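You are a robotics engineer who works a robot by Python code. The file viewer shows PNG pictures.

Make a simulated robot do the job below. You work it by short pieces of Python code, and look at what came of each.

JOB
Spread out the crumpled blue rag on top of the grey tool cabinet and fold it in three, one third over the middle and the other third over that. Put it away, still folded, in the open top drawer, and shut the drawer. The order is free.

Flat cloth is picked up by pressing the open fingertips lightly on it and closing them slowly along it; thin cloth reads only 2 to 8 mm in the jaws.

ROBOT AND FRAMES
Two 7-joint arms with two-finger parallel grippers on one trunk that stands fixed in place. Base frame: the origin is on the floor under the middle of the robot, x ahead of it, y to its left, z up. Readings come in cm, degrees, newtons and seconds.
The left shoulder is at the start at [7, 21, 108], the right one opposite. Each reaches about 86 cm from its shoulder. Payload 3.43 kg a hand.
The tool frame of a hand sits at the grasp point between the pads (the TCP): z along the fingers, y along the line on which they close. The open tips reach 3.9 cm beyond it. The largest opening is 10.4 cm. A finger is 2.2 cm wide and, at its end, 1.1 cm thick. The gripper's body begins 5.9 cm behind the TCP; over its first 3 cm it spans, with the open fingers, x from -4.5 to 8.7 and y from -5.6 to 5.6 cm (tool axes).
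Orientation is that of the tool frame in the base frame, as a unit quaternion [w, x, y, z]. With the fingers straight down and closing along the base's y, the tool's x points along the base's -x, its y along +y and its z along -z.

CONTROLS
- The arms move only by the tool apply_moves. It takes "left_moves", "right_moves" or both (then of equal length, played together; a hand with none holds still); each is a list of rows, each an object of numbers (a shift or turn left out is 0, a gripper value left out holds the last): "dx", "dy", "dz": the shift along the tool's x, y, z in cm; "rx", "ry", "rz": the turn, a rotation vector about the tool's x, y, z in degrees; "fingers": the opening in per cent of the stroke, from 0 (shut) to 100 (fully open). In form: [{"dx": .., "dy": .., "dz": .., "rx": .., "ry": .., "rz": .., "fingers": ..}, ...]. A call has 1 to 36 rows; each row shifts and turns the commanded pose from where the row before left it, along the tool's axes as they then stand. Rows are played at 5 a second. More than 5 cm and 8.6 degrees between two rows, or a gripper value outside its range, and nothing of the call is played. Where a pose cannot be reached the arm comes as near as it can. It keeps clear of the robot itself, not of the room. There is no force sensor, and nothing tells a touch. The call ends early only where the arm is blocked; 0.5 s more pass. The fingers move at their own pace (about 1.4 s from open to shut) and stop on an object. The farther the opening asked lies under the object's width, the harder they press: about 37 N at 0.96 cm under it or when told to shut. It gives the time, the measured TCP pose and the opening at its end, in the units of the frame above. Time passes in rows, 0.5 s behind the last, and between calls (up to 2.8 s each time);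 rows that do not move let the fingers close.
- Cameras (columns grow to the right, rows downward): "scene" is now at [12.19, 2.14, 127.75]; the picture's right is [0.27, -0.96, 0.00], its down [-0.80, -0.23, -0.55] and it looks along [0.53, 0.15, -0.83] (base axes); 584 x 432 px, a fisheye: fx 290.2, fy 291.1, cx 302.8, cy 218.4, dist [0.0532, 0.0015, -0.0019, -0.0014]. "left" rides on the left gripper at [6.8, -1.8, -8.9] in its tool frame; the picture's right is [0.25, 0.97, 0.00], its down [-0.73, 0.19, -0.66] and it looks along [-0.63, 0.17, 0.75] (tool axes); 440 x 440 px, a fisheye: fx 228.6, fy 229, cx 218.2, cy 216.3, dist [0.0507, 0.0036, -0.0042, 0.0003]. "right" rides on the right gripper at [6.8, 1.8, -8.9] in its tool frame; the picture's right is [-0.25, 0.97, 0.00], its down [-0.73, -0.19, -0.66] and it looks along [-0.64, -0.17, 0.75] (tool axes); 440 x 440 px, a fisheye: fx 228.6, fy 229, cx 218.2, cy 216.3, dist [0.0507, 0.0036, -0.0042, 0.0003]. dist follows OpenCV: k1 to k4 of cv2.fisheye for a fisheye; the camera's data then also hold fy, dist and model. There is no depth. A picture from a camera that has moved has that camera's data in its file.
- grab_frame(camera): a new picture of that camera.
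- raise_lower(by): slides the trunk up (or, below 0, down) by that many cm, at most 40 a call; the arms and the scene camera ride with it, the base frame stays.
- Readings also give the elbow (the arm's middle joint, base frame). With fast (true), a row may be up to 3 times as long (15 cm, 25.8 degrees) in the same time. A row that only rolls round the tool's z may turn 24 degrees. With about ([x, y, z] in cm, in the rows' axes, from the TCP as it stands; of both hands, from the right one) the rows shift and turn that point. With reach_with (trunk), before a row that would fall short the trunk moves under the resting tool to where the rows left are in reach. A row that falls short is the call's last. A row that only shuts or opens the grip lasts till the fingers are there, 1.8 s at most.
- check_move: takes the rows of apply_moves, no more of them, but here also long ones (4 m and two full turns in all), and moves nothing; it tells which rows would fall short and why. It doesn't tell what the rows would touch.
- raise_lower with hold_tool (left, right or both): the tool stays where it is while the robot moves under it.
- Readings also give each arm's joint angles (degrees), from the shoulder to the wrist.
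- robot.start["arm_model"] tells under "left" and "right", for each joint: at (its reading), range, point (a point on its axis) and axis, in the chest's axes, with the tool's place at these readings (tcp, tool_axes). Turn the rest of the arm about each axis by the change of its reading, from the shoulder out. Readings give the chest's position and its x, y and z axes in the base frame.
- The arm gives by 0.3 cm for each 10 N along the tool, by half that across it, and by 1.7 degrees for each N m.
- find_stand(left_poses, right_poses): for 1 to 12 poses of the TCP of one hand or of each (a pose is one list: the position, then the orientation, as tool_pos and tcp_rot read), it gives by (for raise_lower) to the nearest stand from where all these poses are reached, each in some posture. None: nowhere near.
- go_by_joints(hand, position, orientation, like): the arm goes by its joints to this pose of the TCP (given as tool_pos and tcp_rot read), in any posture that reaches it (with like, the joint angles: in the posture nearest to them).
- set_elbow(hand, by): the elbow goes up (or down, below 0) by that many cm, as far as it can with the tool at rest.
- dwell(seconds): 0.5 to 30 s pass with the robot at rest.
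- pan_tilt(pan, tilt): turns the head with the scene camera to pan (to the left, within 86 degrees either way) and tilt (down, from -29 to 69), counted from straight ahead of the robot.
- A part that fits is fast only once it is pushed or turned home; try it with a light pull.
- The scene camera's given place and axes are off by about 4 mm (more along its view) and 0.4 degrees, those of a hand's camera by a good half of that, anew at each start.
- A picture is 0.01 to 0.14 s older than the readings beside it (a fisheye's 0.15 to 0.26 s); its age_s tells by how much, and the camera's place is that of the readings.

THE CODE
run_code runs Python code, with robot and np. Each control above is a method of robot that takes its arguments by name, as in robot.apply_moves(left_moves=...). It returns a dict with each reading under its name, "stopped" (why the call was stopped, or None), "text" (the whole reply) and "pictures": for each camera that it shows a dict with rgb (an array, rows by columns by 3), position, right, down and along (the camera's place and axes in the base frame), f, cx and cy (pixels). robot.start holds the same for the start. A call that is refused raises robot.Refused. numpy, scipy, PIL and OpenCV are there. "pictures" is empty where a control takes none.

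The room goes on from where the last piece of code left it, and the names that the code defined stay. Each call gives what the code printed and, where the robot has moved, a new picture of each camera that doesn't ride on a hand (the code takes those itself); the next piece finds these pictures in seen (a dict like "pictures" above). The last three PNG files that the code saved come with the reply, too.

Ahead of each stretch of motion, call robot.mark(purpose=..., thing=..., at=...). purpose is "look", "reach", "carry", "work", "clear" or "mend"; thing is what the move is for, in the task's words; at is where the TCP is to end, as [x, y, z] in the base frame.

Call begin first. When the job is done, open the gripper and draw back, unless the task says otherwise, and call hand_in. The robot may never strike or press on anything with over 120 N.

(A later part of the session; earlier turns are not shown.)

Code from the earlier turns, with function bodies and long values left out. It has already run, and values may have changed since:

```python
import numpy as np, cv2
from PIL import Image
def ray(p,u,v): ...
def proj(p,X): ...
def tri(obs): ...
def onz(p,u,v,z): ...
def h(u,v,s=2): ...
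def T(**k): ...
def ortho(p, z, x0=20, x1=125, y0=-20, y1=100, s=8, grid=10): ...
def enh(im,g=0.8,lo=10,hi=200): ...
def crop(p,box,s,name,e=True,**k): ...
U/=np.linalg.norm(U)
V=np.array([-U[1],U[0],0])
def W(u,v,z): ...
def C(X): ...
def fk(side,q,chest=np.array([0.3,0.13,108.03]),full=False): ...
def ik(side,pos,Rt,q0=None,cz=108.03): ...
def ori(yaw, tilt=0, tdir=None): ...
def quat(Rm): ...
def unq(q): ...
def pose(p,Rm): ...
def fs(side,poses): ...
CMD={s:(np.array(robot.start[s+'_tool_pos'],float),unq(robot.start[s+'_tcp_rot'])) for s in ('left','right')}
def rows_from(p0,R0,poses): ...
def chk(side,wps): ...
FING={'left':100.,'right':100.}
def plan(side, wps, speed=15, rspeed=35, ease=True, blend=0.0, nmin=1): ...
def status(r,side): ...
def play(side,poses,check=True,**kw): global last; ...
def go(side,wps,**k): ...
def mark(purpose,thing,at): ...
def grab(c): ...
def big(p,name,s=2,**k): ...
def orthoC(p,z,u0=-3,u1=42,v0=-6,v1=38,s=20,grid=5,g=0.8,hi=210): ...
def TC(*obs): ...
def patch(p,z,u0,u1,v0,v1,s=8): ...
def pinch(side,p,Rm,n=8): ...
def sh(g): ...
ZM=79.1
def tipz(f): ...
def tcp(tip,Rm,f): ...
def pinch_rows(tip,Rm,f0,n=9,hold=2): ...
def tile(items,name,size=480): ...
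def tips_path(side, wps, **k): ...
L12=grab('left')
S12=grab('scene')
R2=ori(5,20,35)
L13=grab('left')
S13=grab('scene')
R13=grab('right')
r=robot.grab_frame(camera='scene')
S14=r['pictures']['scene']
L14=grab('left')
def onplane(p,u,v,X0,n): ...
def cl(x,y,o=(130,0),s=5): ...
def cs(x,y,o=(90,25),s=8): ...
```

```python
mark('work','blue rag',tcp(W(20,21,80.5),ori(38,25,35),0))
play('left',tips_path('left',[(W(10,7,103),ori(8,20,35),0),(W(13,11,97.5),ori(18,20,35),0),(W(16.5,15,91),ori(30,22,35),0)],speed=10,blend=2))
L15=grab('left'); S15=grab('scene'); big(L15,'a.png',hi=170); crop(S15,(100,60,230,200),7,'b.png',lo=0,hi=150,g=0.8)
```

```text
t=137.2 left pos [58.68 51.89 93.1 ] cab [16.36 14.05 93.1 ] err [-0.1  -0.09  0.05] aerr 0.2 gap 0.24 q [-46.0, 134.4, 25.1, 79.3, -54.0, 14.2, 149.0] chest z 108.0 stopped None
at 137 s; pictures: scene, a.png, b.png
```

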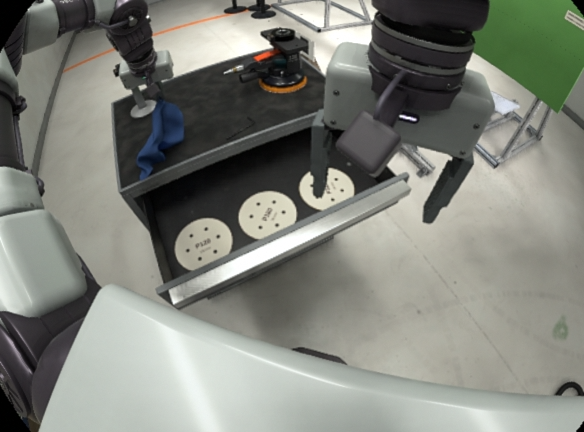

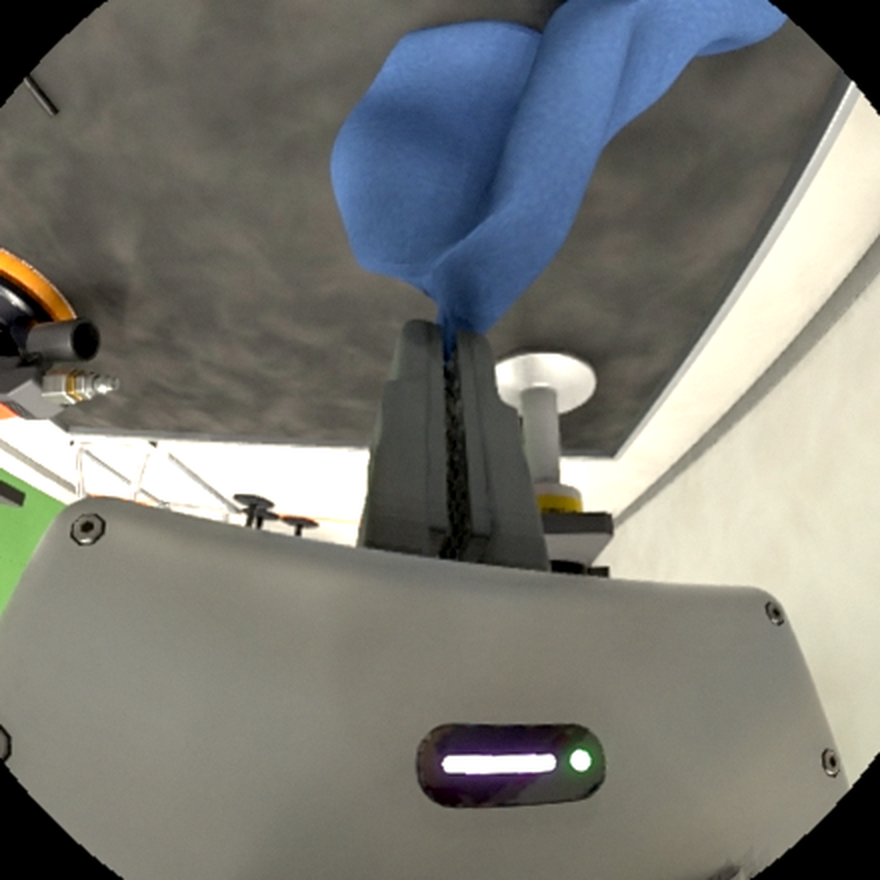

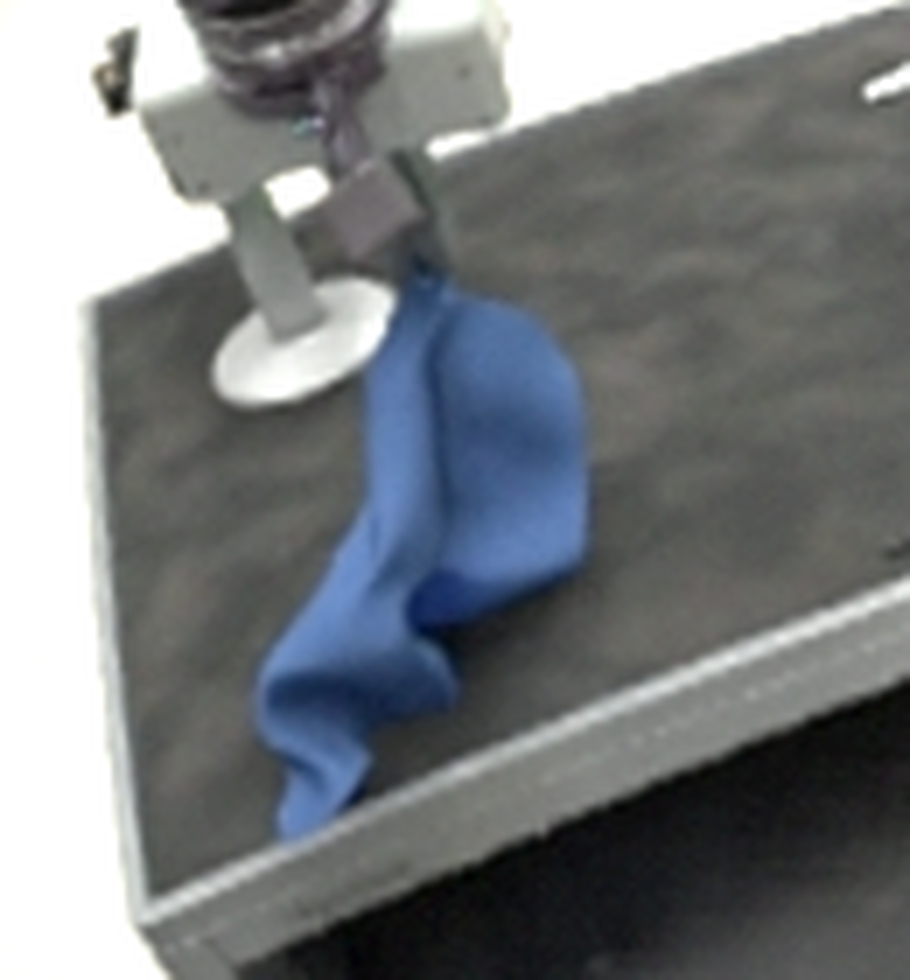

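```python
mark('work','blue rag',tcp(W(27,20,82),ori(30,35,20),0))
play('left',tips_path('left',[(W(21,17.5,86),ori(30,28,28),0),(W(27,20,82),ori(30,35,20),0)],speed=8,blend=2))
L16=grab('left'); S16=grab('scene'); big(L16,'a.png',hi=170); crop(S16,(110,70,250,200),7,'b.png',lo=0,hi=150,g=0.8); orthoC(S16,79.6).save('c.png')
```

```text
t=140.2 left pos [69.23 47.96 83.98] cab [26.54 18.86 83.98] err [ 0.05 -0.03  0.17] aerr 0.3 gap 0.24 q [-66.0, 140.4, 27.6, 69.9, -29.8, 2.9, 158.2] chest z 107.97 stopped None
at 140 s; pictures: scene, a.png, b.png, c.png
```

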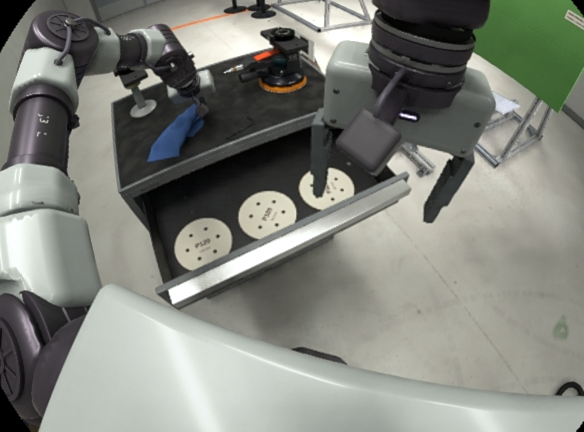

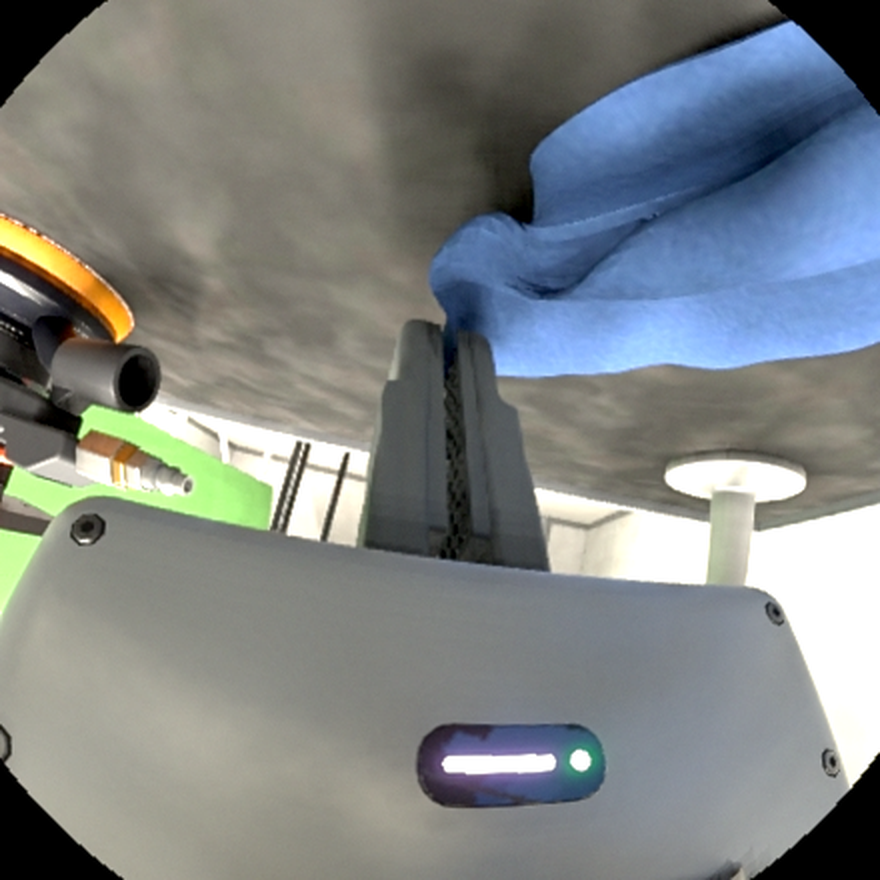

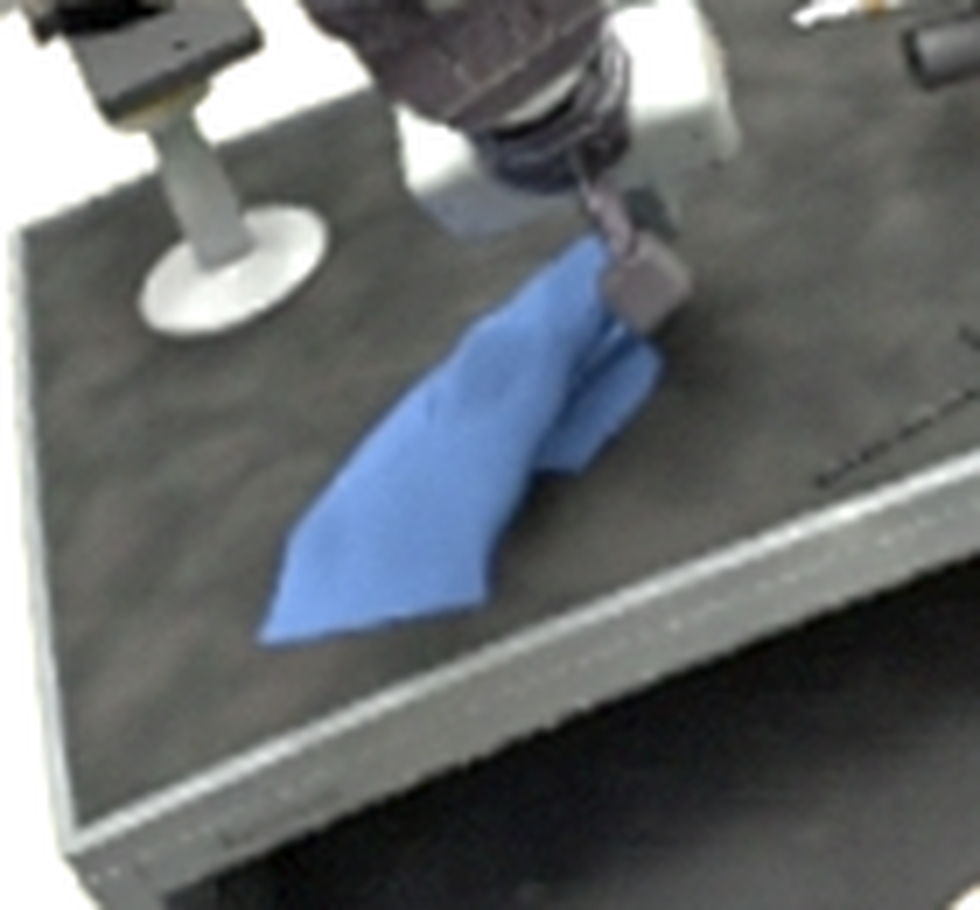

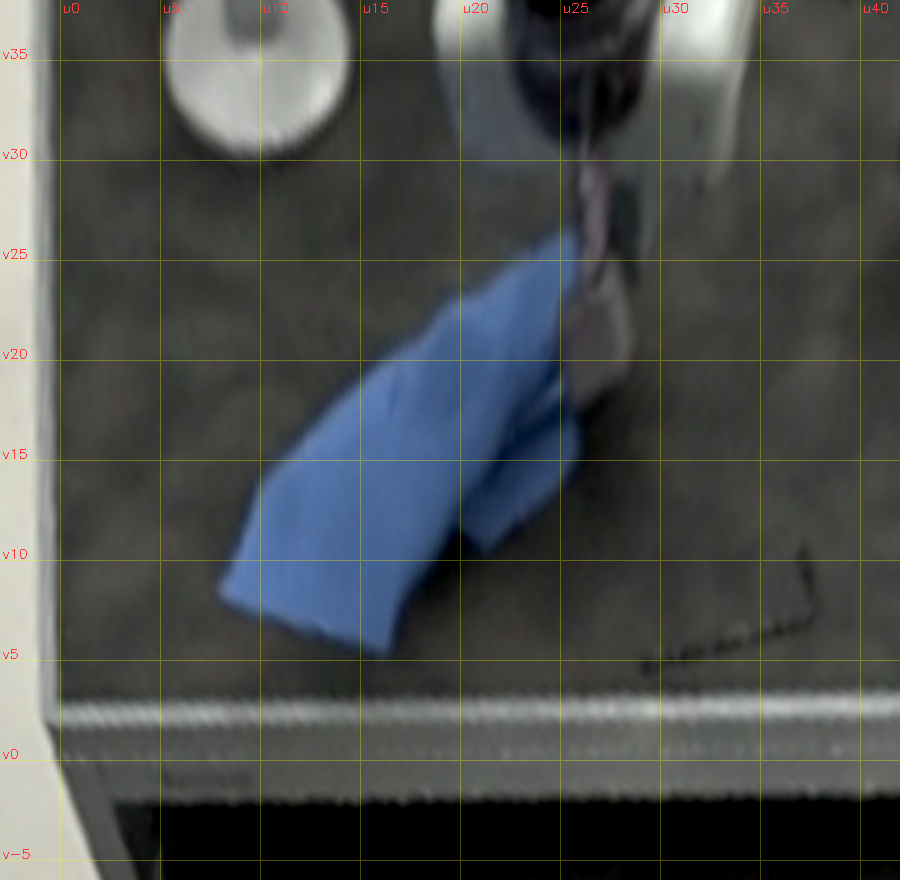

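```python
Rh=ori(25,42,25)
wp=[(W(27,20.5,92),ori(28,38,22),0),(W(28,24,106),Rh,0)]
print(chk('left',[(tcp(*w),w[1]) for w in wp]))
mark('work','blue rag',tcp(W(28,24,106),Rh,0))
play('left',tips_path('left',wp,speed=13,blend=3))
L17=grab('left'); S17=grab('scene'); big(L17,'a.png',hi=170); crop(S17,(110,20,250,170),6,'b.png',lo=0,hi=150,g=0.8)
```

```text
every row is in reach
t=143.1 left pos [ 72.53  50.02 107.5 ] cab [ 27.37  22.66 107.5 ] err [-0.06  0.14 -0.14] aerr 0.3 gap 0.24 q [-53.4, 146.1, 41.5, 48.8, -54.6, 13.4, 133.7] chest z 108.11 stopped None
at 143 s; pictures: scene, a.png, b.png
```

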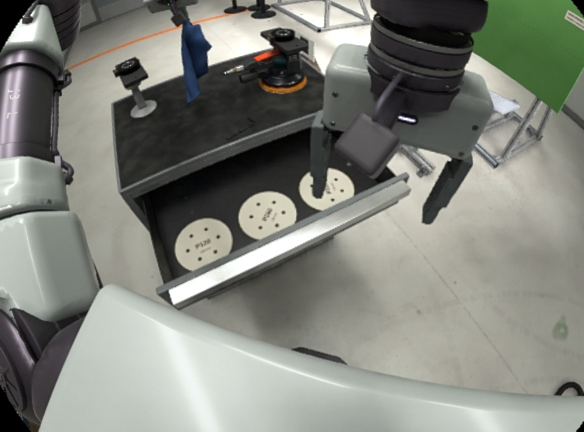

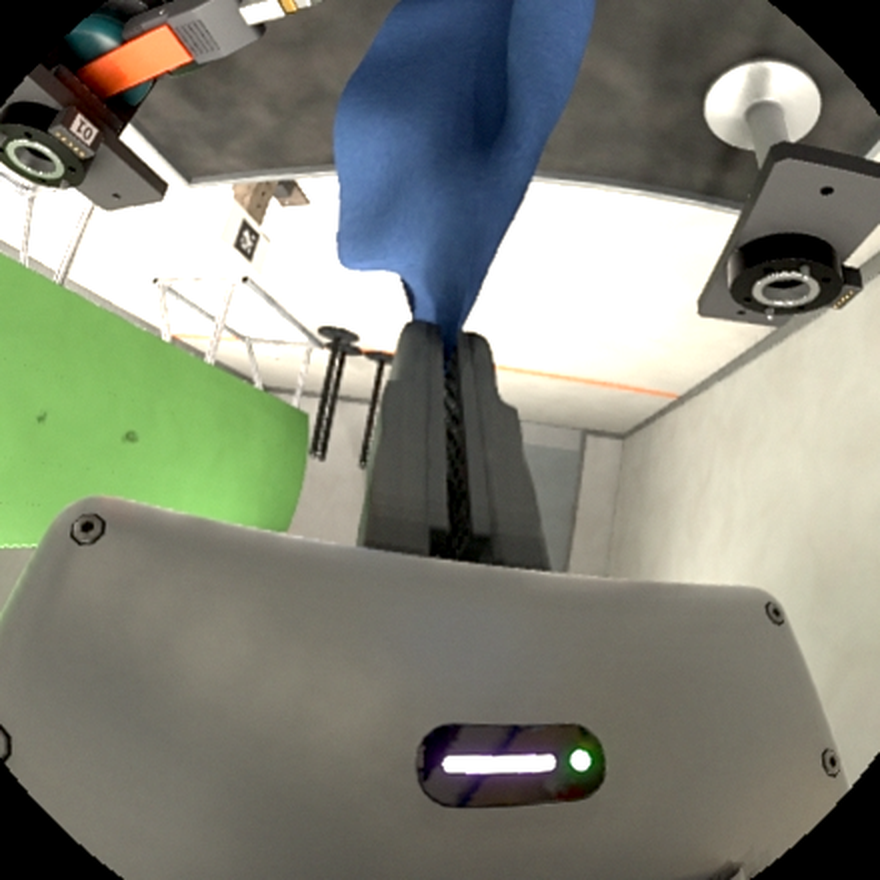

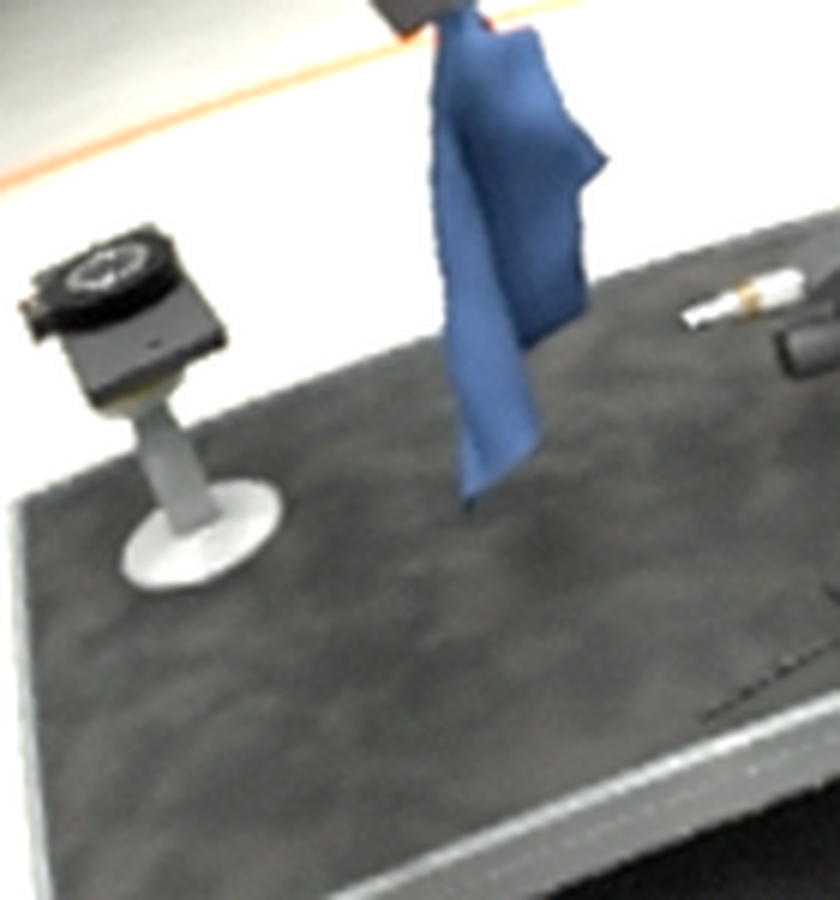

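```python
wp=[(W(27,23.5,103.5),ori(25,42,25),0),(W(21,19.5,97.5),ori(22,38,25),0),(W(13.5,14.5,90),ori(18,30,30),0),(W(6,8.5,82),ori(15,20,35),0)]
print(chk('left',[(tcp(*w),w[1]) for w in wp]))
mark('work','blue rag',tcp(*wp[-1]))
play('left',tips_path('left',wp,speed=10,blend=2))
L18=grab('left'); S18=grab('scene'); big(L18,'a.png',hi=170); crop(S18,(90,70,230,200),7,'b.png',lo=0,hi=150,g=0.8)
```

```text
every row is in reach
t=149.3 left pos [46.91 55.03 83.98] cab [ 5.9   7.81 83.98] err [ 0.05  0.03 -0.09] aerr 0.2 gap 0.24 q [-42.0, 109.3, 28.5, 98.9, -62.2, -5.3, 127.8] chest z 108.1 stopped None
at 149 s; pictures: scene, a.png, b.png
```

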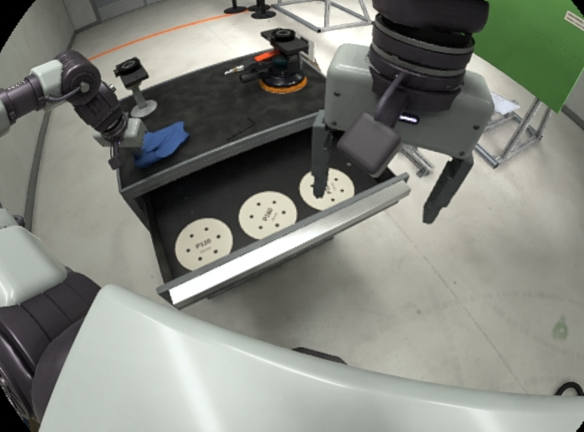

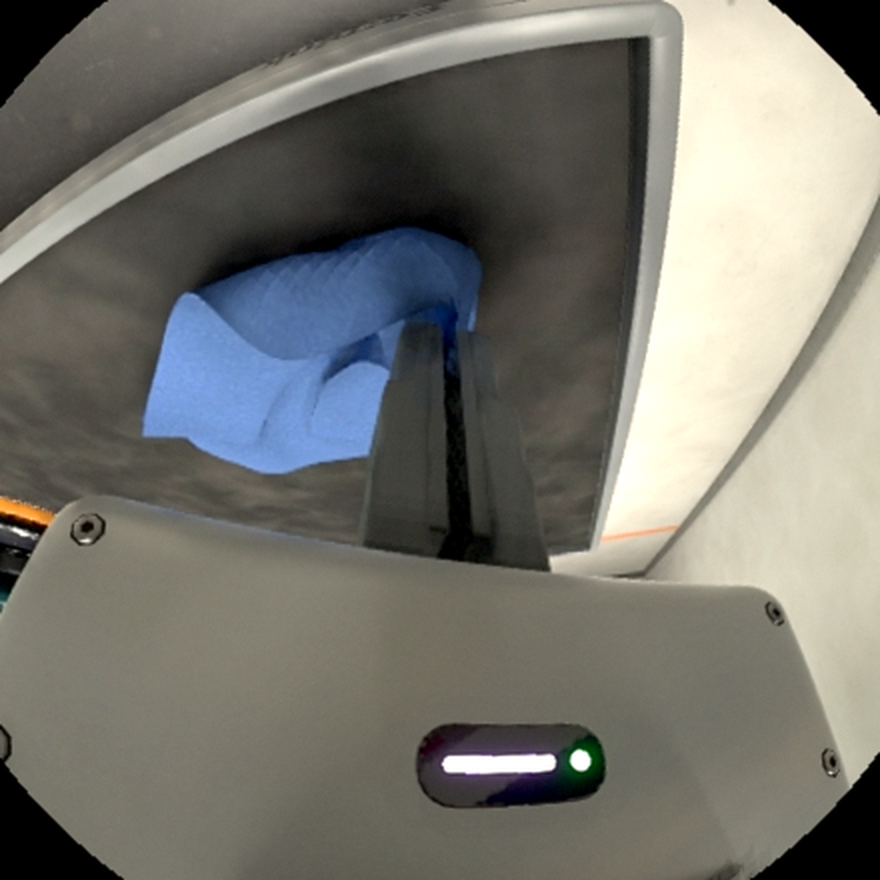

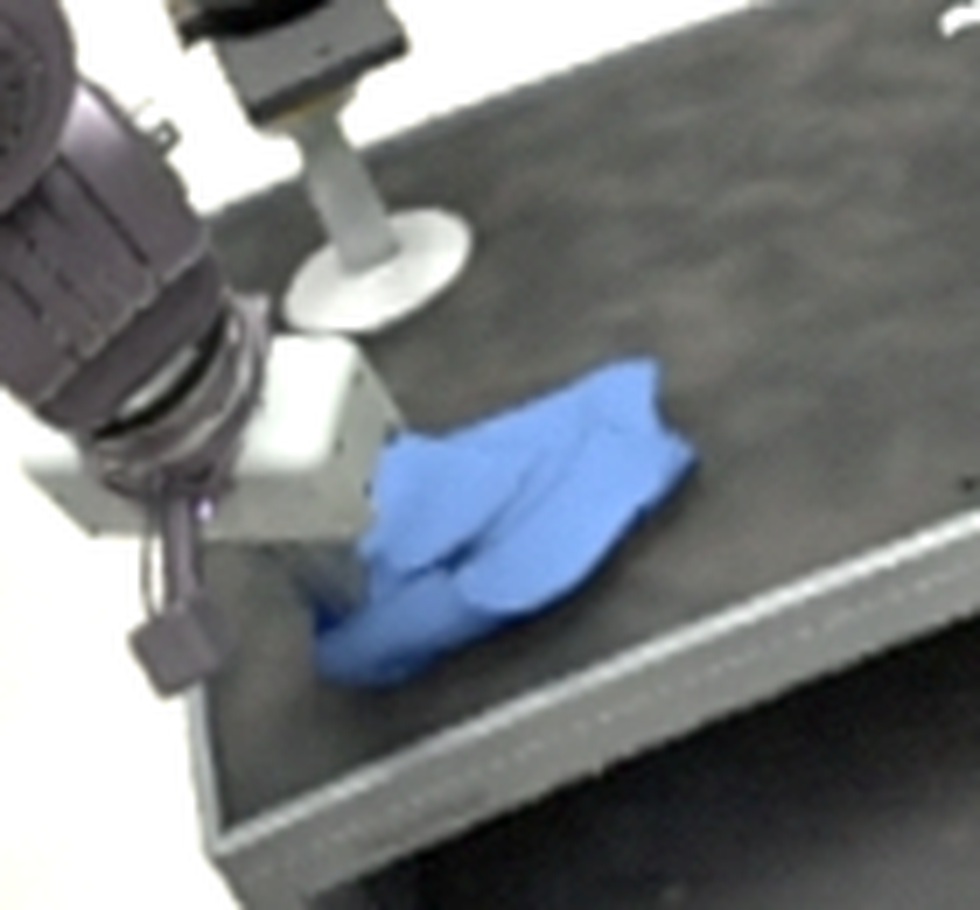

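```python
R0_=CMD['left'][1]
mark('clear','blue rag',W(13,11,96))
poses=[(tcp(W(6,8.5,82+0.15*(i+1)),R0_,f),R0_,f) for i,f in enumerate((14,28,42))]
play('left',poses+[]) if False else None
save=(CMD['left'],FING['left']); CMD['left']=(poses[-1][0],R0_); FING['left']=42
poses+=plan('left',[(W(6,8,89.5),ori(18,15,35),65),(W(13,11,96),ori(30),100)],speed=13,blend=3)
CMD['left'],FING['left']=save
play('left',poses)
L19=grab('left'); S19=grab('scene'); big(L19,'a.png',hi=170); crop(S19,(110,90,220,190),9,'b.png',lo=0,hi=150,g=0.9); orthoC(L19,79.6,u0=-2,u1=32,v0=-1,v1=31,s=28,hi=170,g=1).save('c.png')
```

```text
t=151.9 left pos [54.04 52.36 96.11] cab [12.79 11.05 96.11] err [-0.11  0.19  0.11] aerr 0.3 gap 10.43 q [-51.2, 142.2, 20.4, 55.7, -71.3, 48.1, 127.3] chest z 108.02 stopped None
at 152 s; pictures: scene, a.png, b.png, c.png
```

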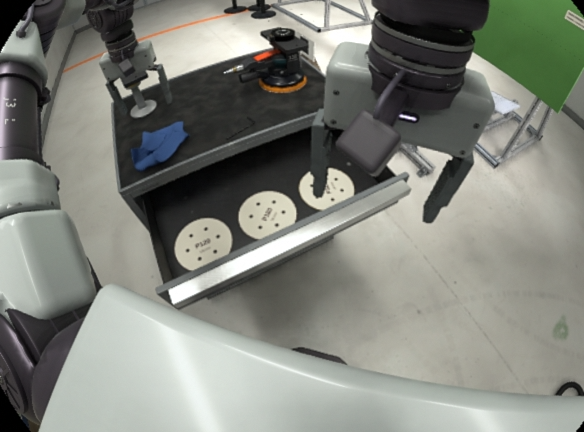

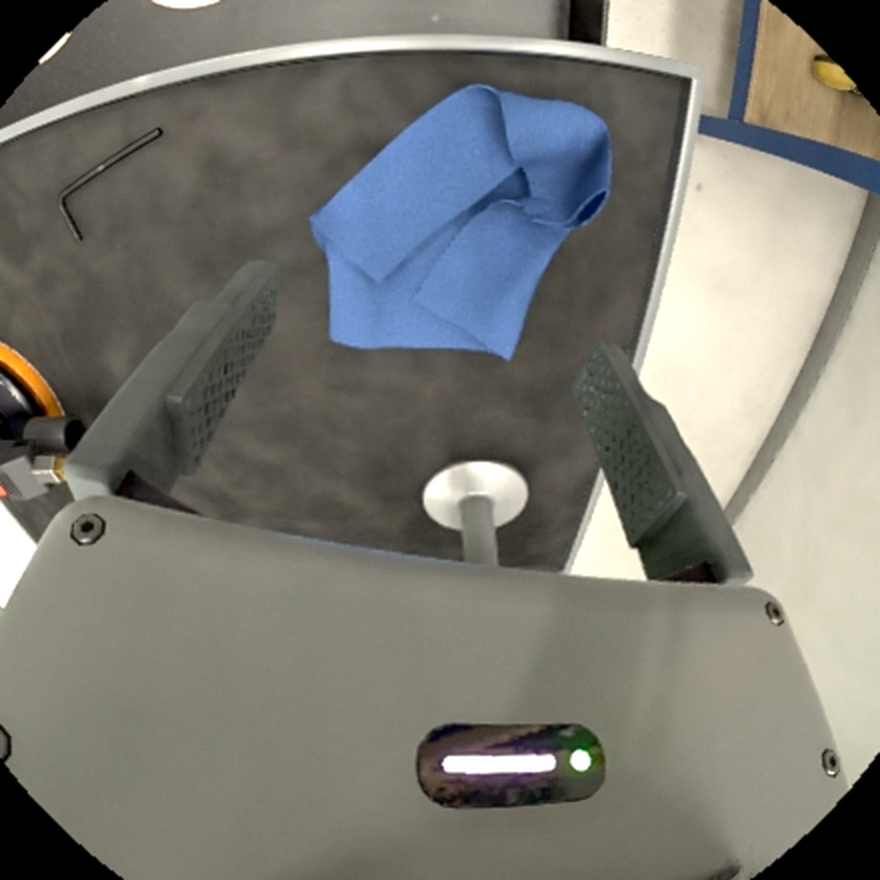

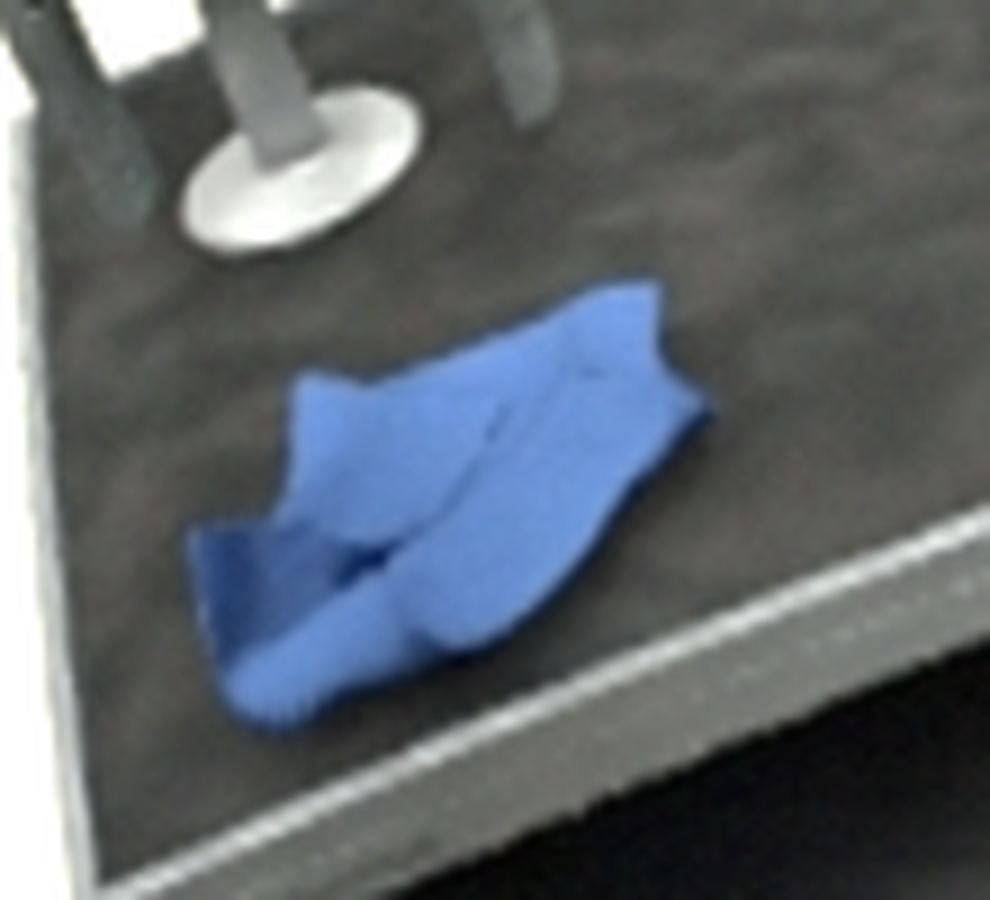

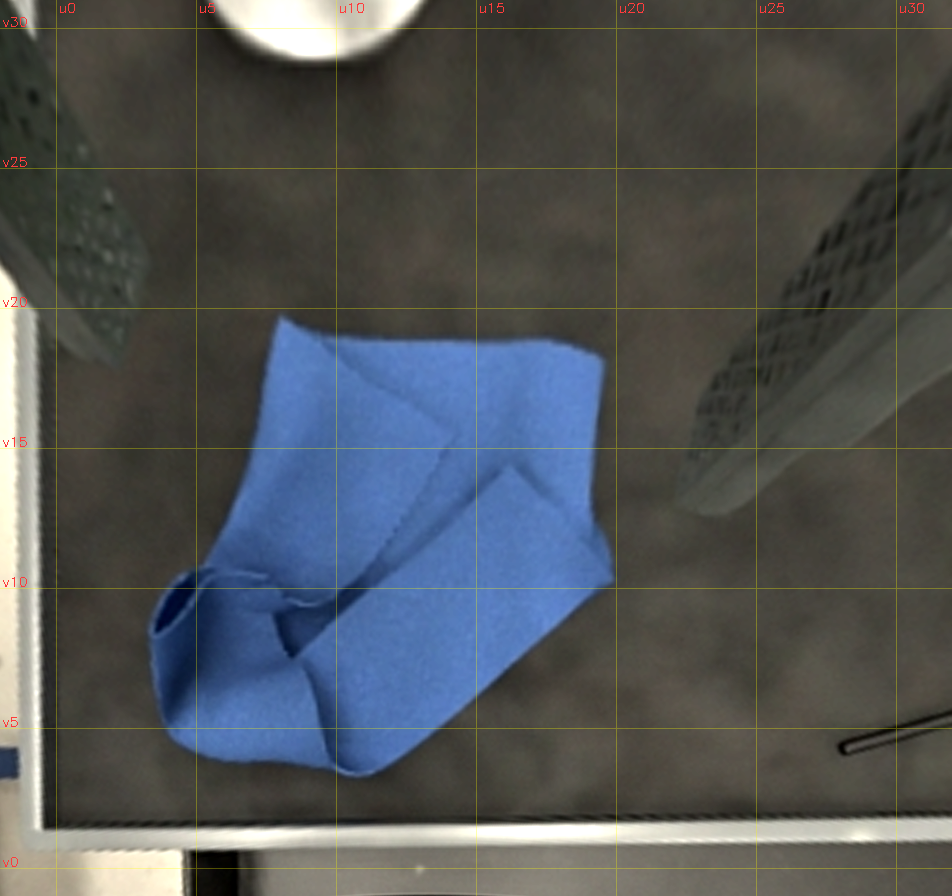

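```python
a=L19['rgb'].astype(float); g=a[...,2]
im=Image.fromarray(np.clip((g-50)/(190-50)*255,0,255).astype(np.uint8)).crop((148,35,315,187)); im.resize((im.width*6,im.height*6),Image.BICUBIC).save('a.png')
crop(L19,(220,35,315,125),11,'b.png',lo=10,hi=190,g=1)
print(L19['rgb'][100,200],L19['rgb'][100,270])
```

```text
[ 61  85 126] [40 56 86]
at 152 s; pictures: a.png, b.png
```

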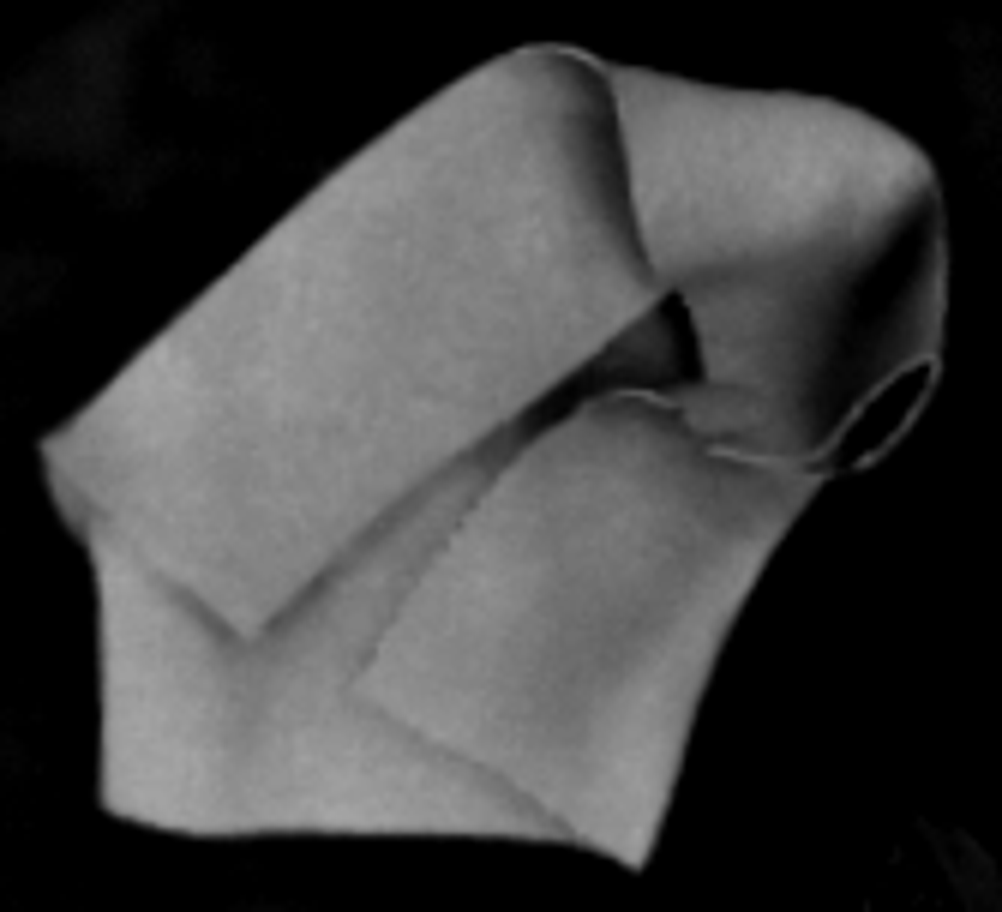

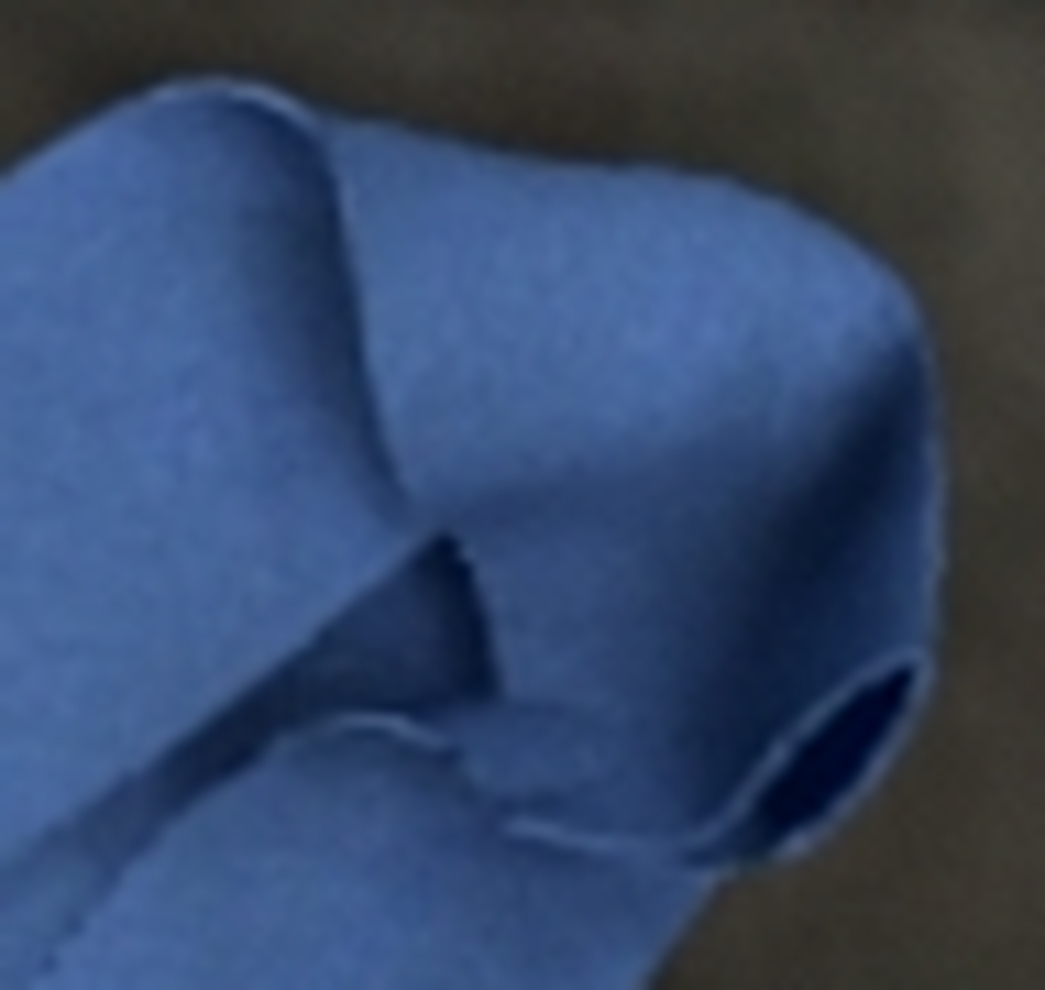

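```python
def yaw_for(d):
    # closing direction d=(du,dv) -> the two possible yaws
    w=d[0]*U+d[1]*V; a=np.degrees(np.arctan2(w[1],w[0]))-90
    return [((a+k+180)%360)-180 for k in (0,180)]
print(yaw_for((0.75,0.66)))
Rg=ori(-94); c=(14.4,11.1)
wp=[(W(*c,ZM+4.5),Rg,58)]
print(chk('left',[(tcp(*wp[0]),Rg),(tcp(W(*c,ZM),Rg,0),Rg),(tcp(W(20,8,86),Rg,0),Rg),(tcp(W(26,4.5,82),Rg,0),Rg)]))
mark('reach','blue rag',tcp(W(*c,ZM),Rg,0))
play('left',tips_path('left',[(W(14,11,ZM+10),ori(-40),75)]+wp,speed=10,rspeed=40,blend=2))
L20=grab('left'); big(L20,'a.png',hi=170); orthoC(L20,79.8,u0=-2,u1=32,v0=-1,v1=25,s=28,hi=170,g=1).save('c.png')
```

```text
[np.float64(-94.38154974517884), np.float64(85.61845025482114)]
every row is in reach
t=156.1 left pos [55.09 51.34 86.93] cab [14.25 11.09 86.93] err [-0.11  0.1   0.14] aerr 0.3 gap 6.05 q [-53.3, 145.9, -0.5, 70.2, -28.8, 47.6, 35.1] chest z 108.02 stopped None
at 156 s; pictures: scene, a.png, c.png
```

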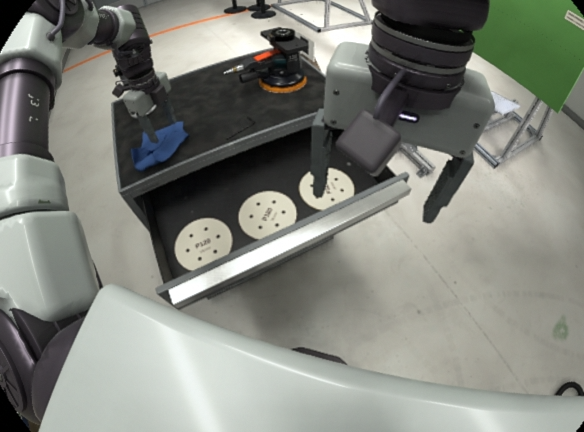

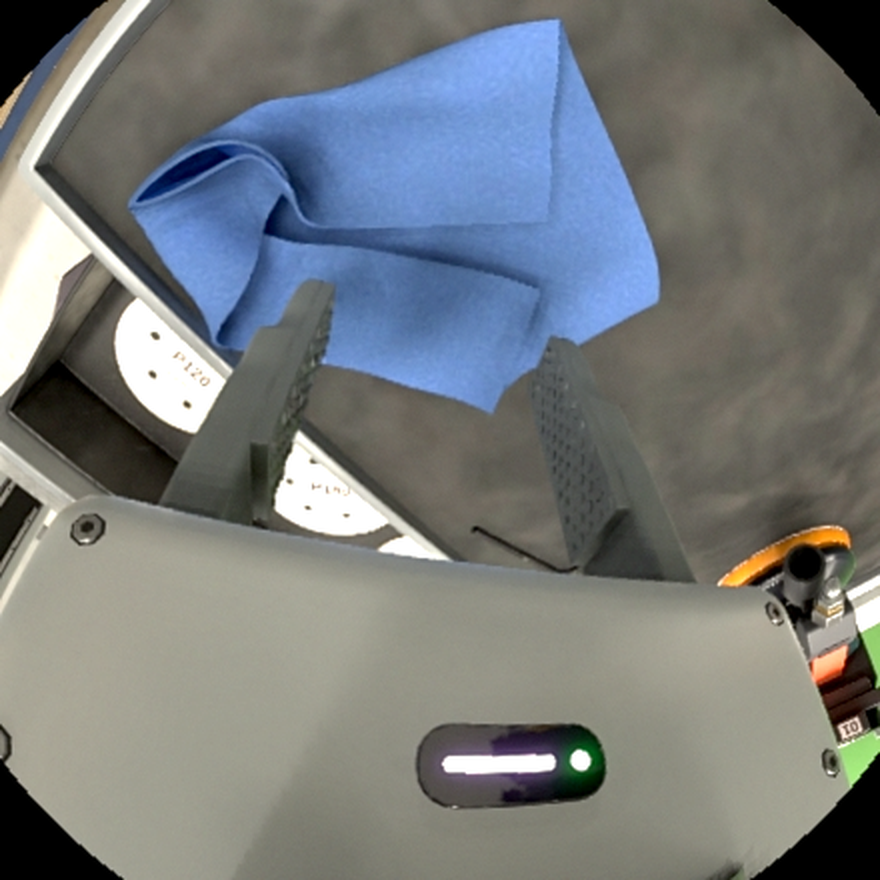

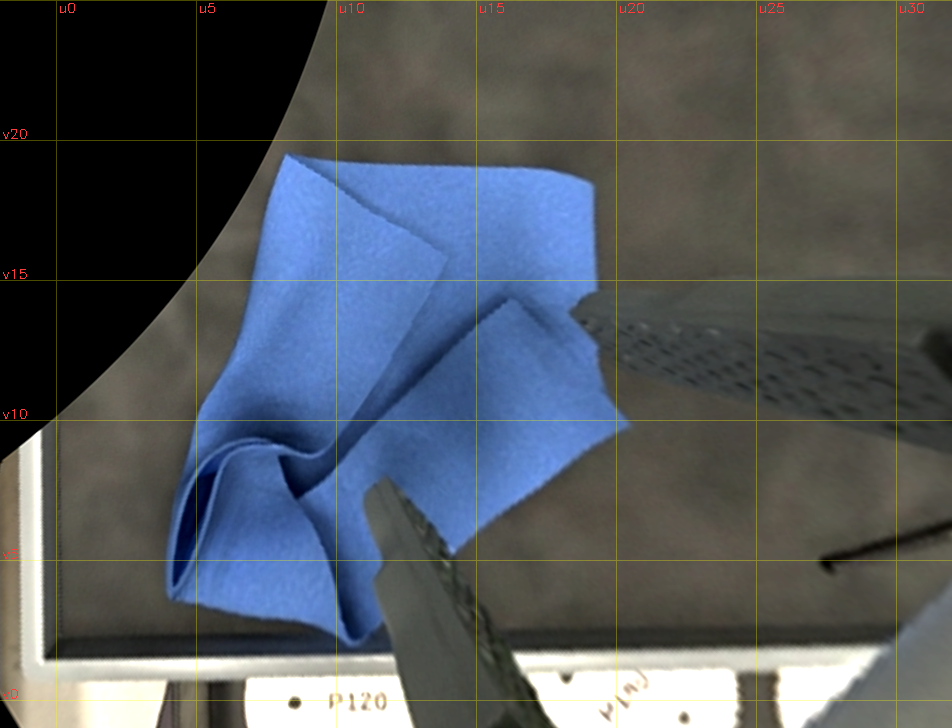

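```python
tip=W(*c,ZM+0.0)
play('left',tips_path('left',[(tip,Rg,58)],speed=5))
play('left',pinch_rows(tip,Rg,58,n=8,hold=1))
L21=grab('left'); big(L21,'a.png',hi=170)
```

```text
t=157.8 left pos [55.22 51.29 82.49] cab [14.38 11.15 82.49] err [0.02 0.05 0.2 ] aerr 0.3 gap 6.03 q [-58.8, 144.5, 1.8, 69.5, -26.7, 43.7, 36.2] chest z 108.03 stopped None
t=159.6 left pos [55.19 51.29 81.49] cab [14.36 11.13 81.49] err [-0.01  0.05  0.18] aerr 0.3 gap 0.44 q [-60.1, 144.4, 2.3, 69.0, -26.3, 43.2, 36.5] chest z 108.02 stopped None
at 160 s; pictures: scene, a.png
```

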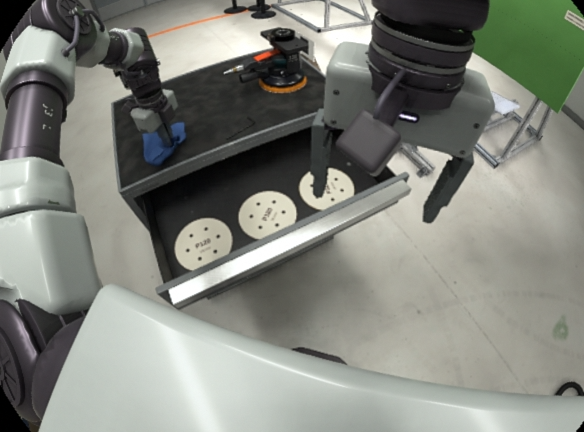

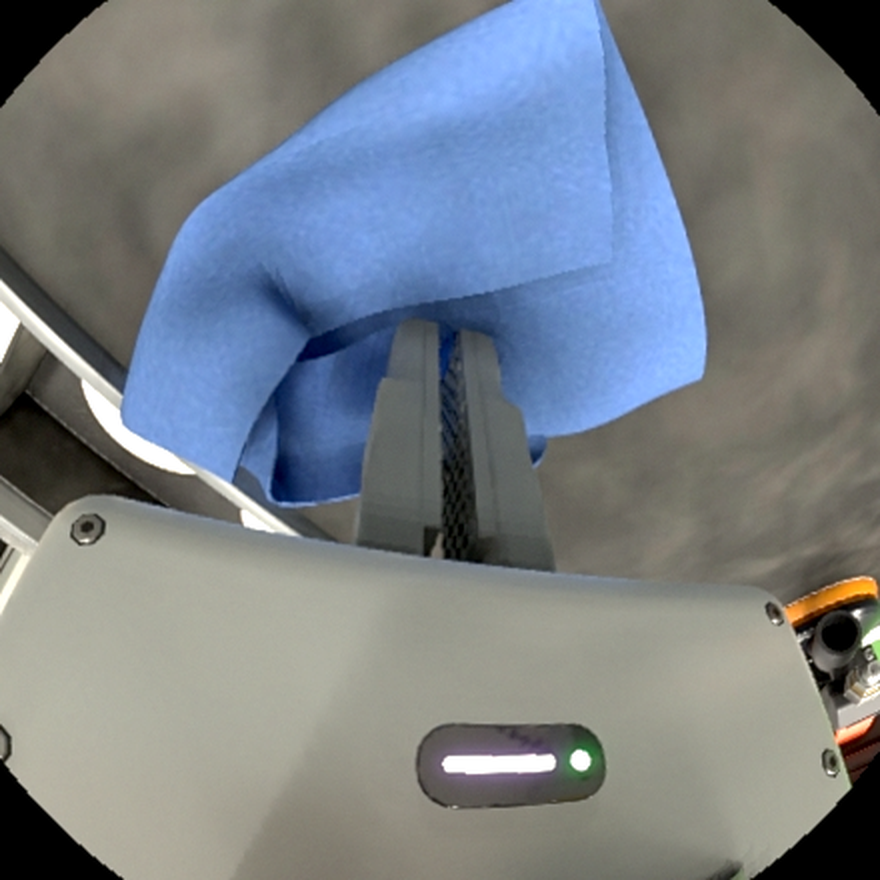

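```python
mark('work','blue rag',tcp(W(23,5.5,84),Rg,0))
play('left',tips_path('left',[(W(15.5,10.2,83),Rg,0),(W(19,7.5,85.5),Rg,0),(W(23,5.5,84.5),Rg,0)],speed=8,blend=1.5))
L22=grab('left'); S22=grab('scene'); big(L22,'a.png',hi=170); crop(S22,(110,90,240,200),7,'b.png',lo=0,hi=150,g=0.9); orthoC(L22,79.6,u0=-2,u1=32,v0=-1,v1=25,s=28,hi=170,g=1).save('c.png')
```

```text
t=162.3 left pos [57.05 41.26 86.87] cab [22.84  5.46 86.87] err [-0.14  0.09  0.16] aerr 0.2 gap 0.44 q [-55.8, 146.2, 22.8, 76.1, -50.0, 37.4, 35.1] chest z 108.05 stopped None
at 162 s; pictures: scene, a.png, b.png, c.png
```

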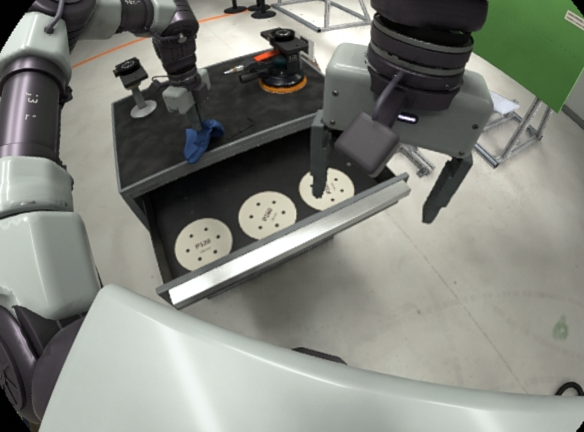

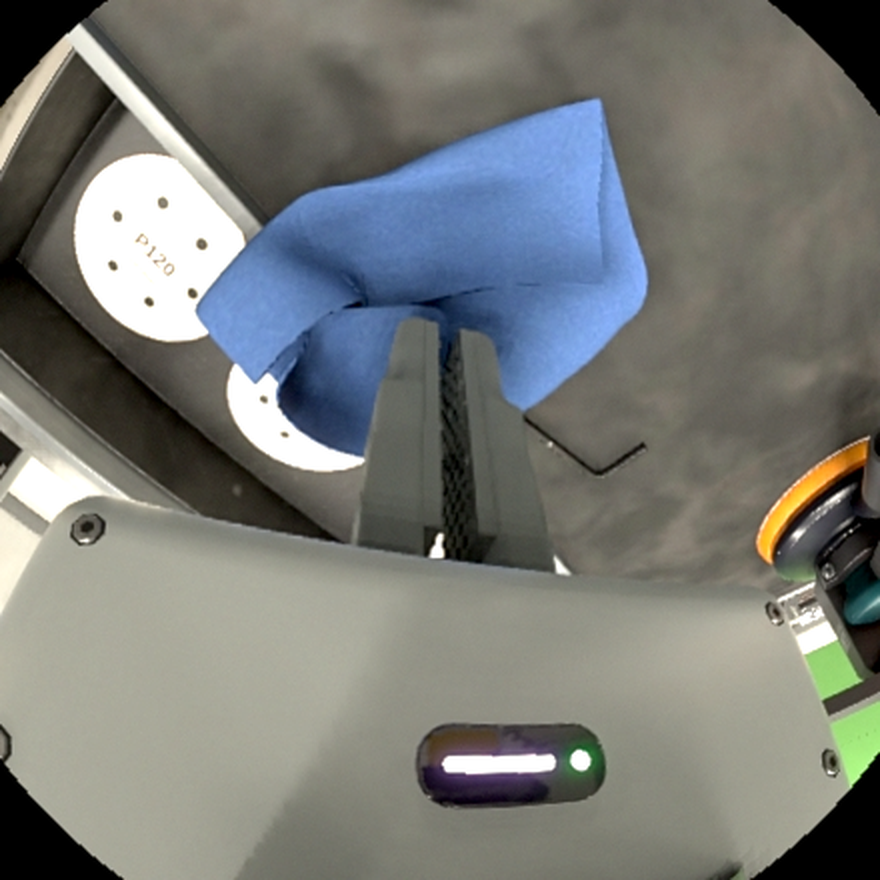

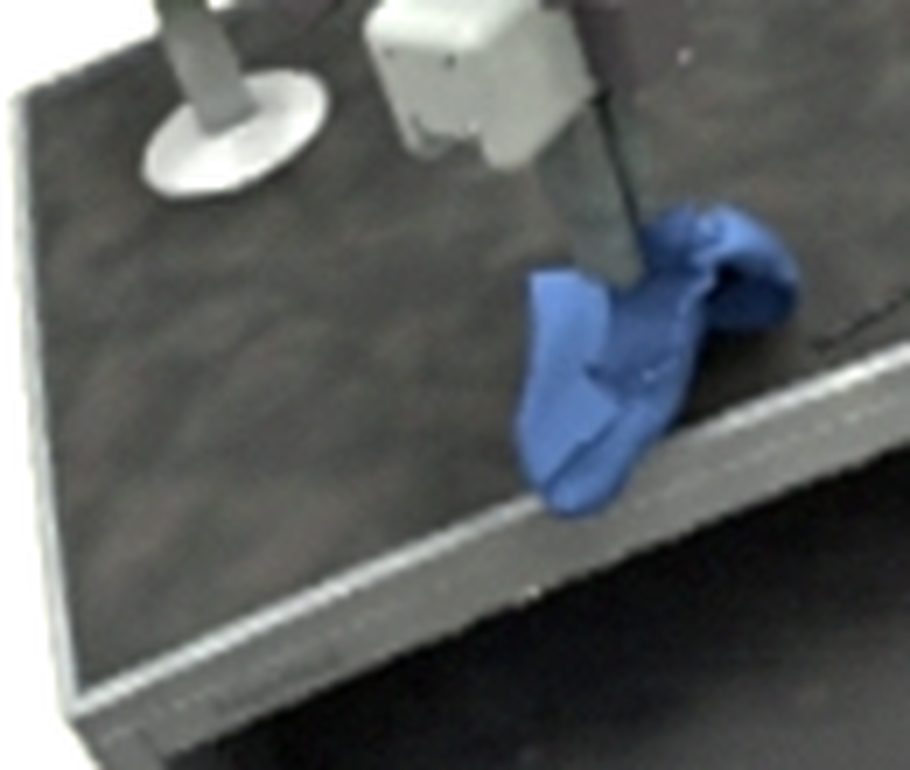

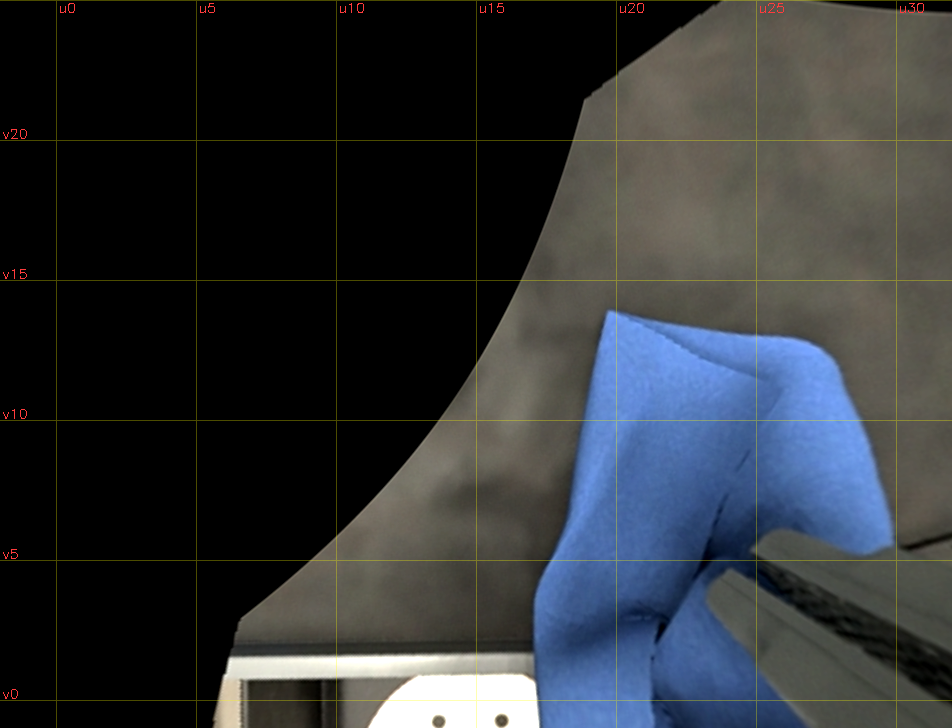

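```python
Rp=ori(-94,14,35)
wp=[(W(20.5,11,85),ori(-94,6,35),0),(W(18,16,82.5),Rp,0),(W(17.5,15.5,79.9),Rp,0)]
print(chk('left',[(tcp(*w),w[1]) for w in wp]))
mark('mend','blue rag',tcp(*wp[-1]))
play('left',tips_path('left',wp,speed=8,blend=1.5))
L23=grab('left'); S23=grab('scene'); big(L23,'a.png',hi=170); crop(S23,(110,80,240,190),7,'b.png',lo=0,hi=150,g=0.9)
```

```text
every row is in reach
t=165.1 left pos [59.98 51.85 82.27] cab [17.3  14.95 82.27] err [-0.1   0.07  0.23] aerr 0.4 gap 0.44 q [-62.3, 140.0, 18.7, 68.5, -39.1, 24.1, 29.5] chest z 108.06 stopped None
at 165 s; pictures: scene, a.png, b.png
```

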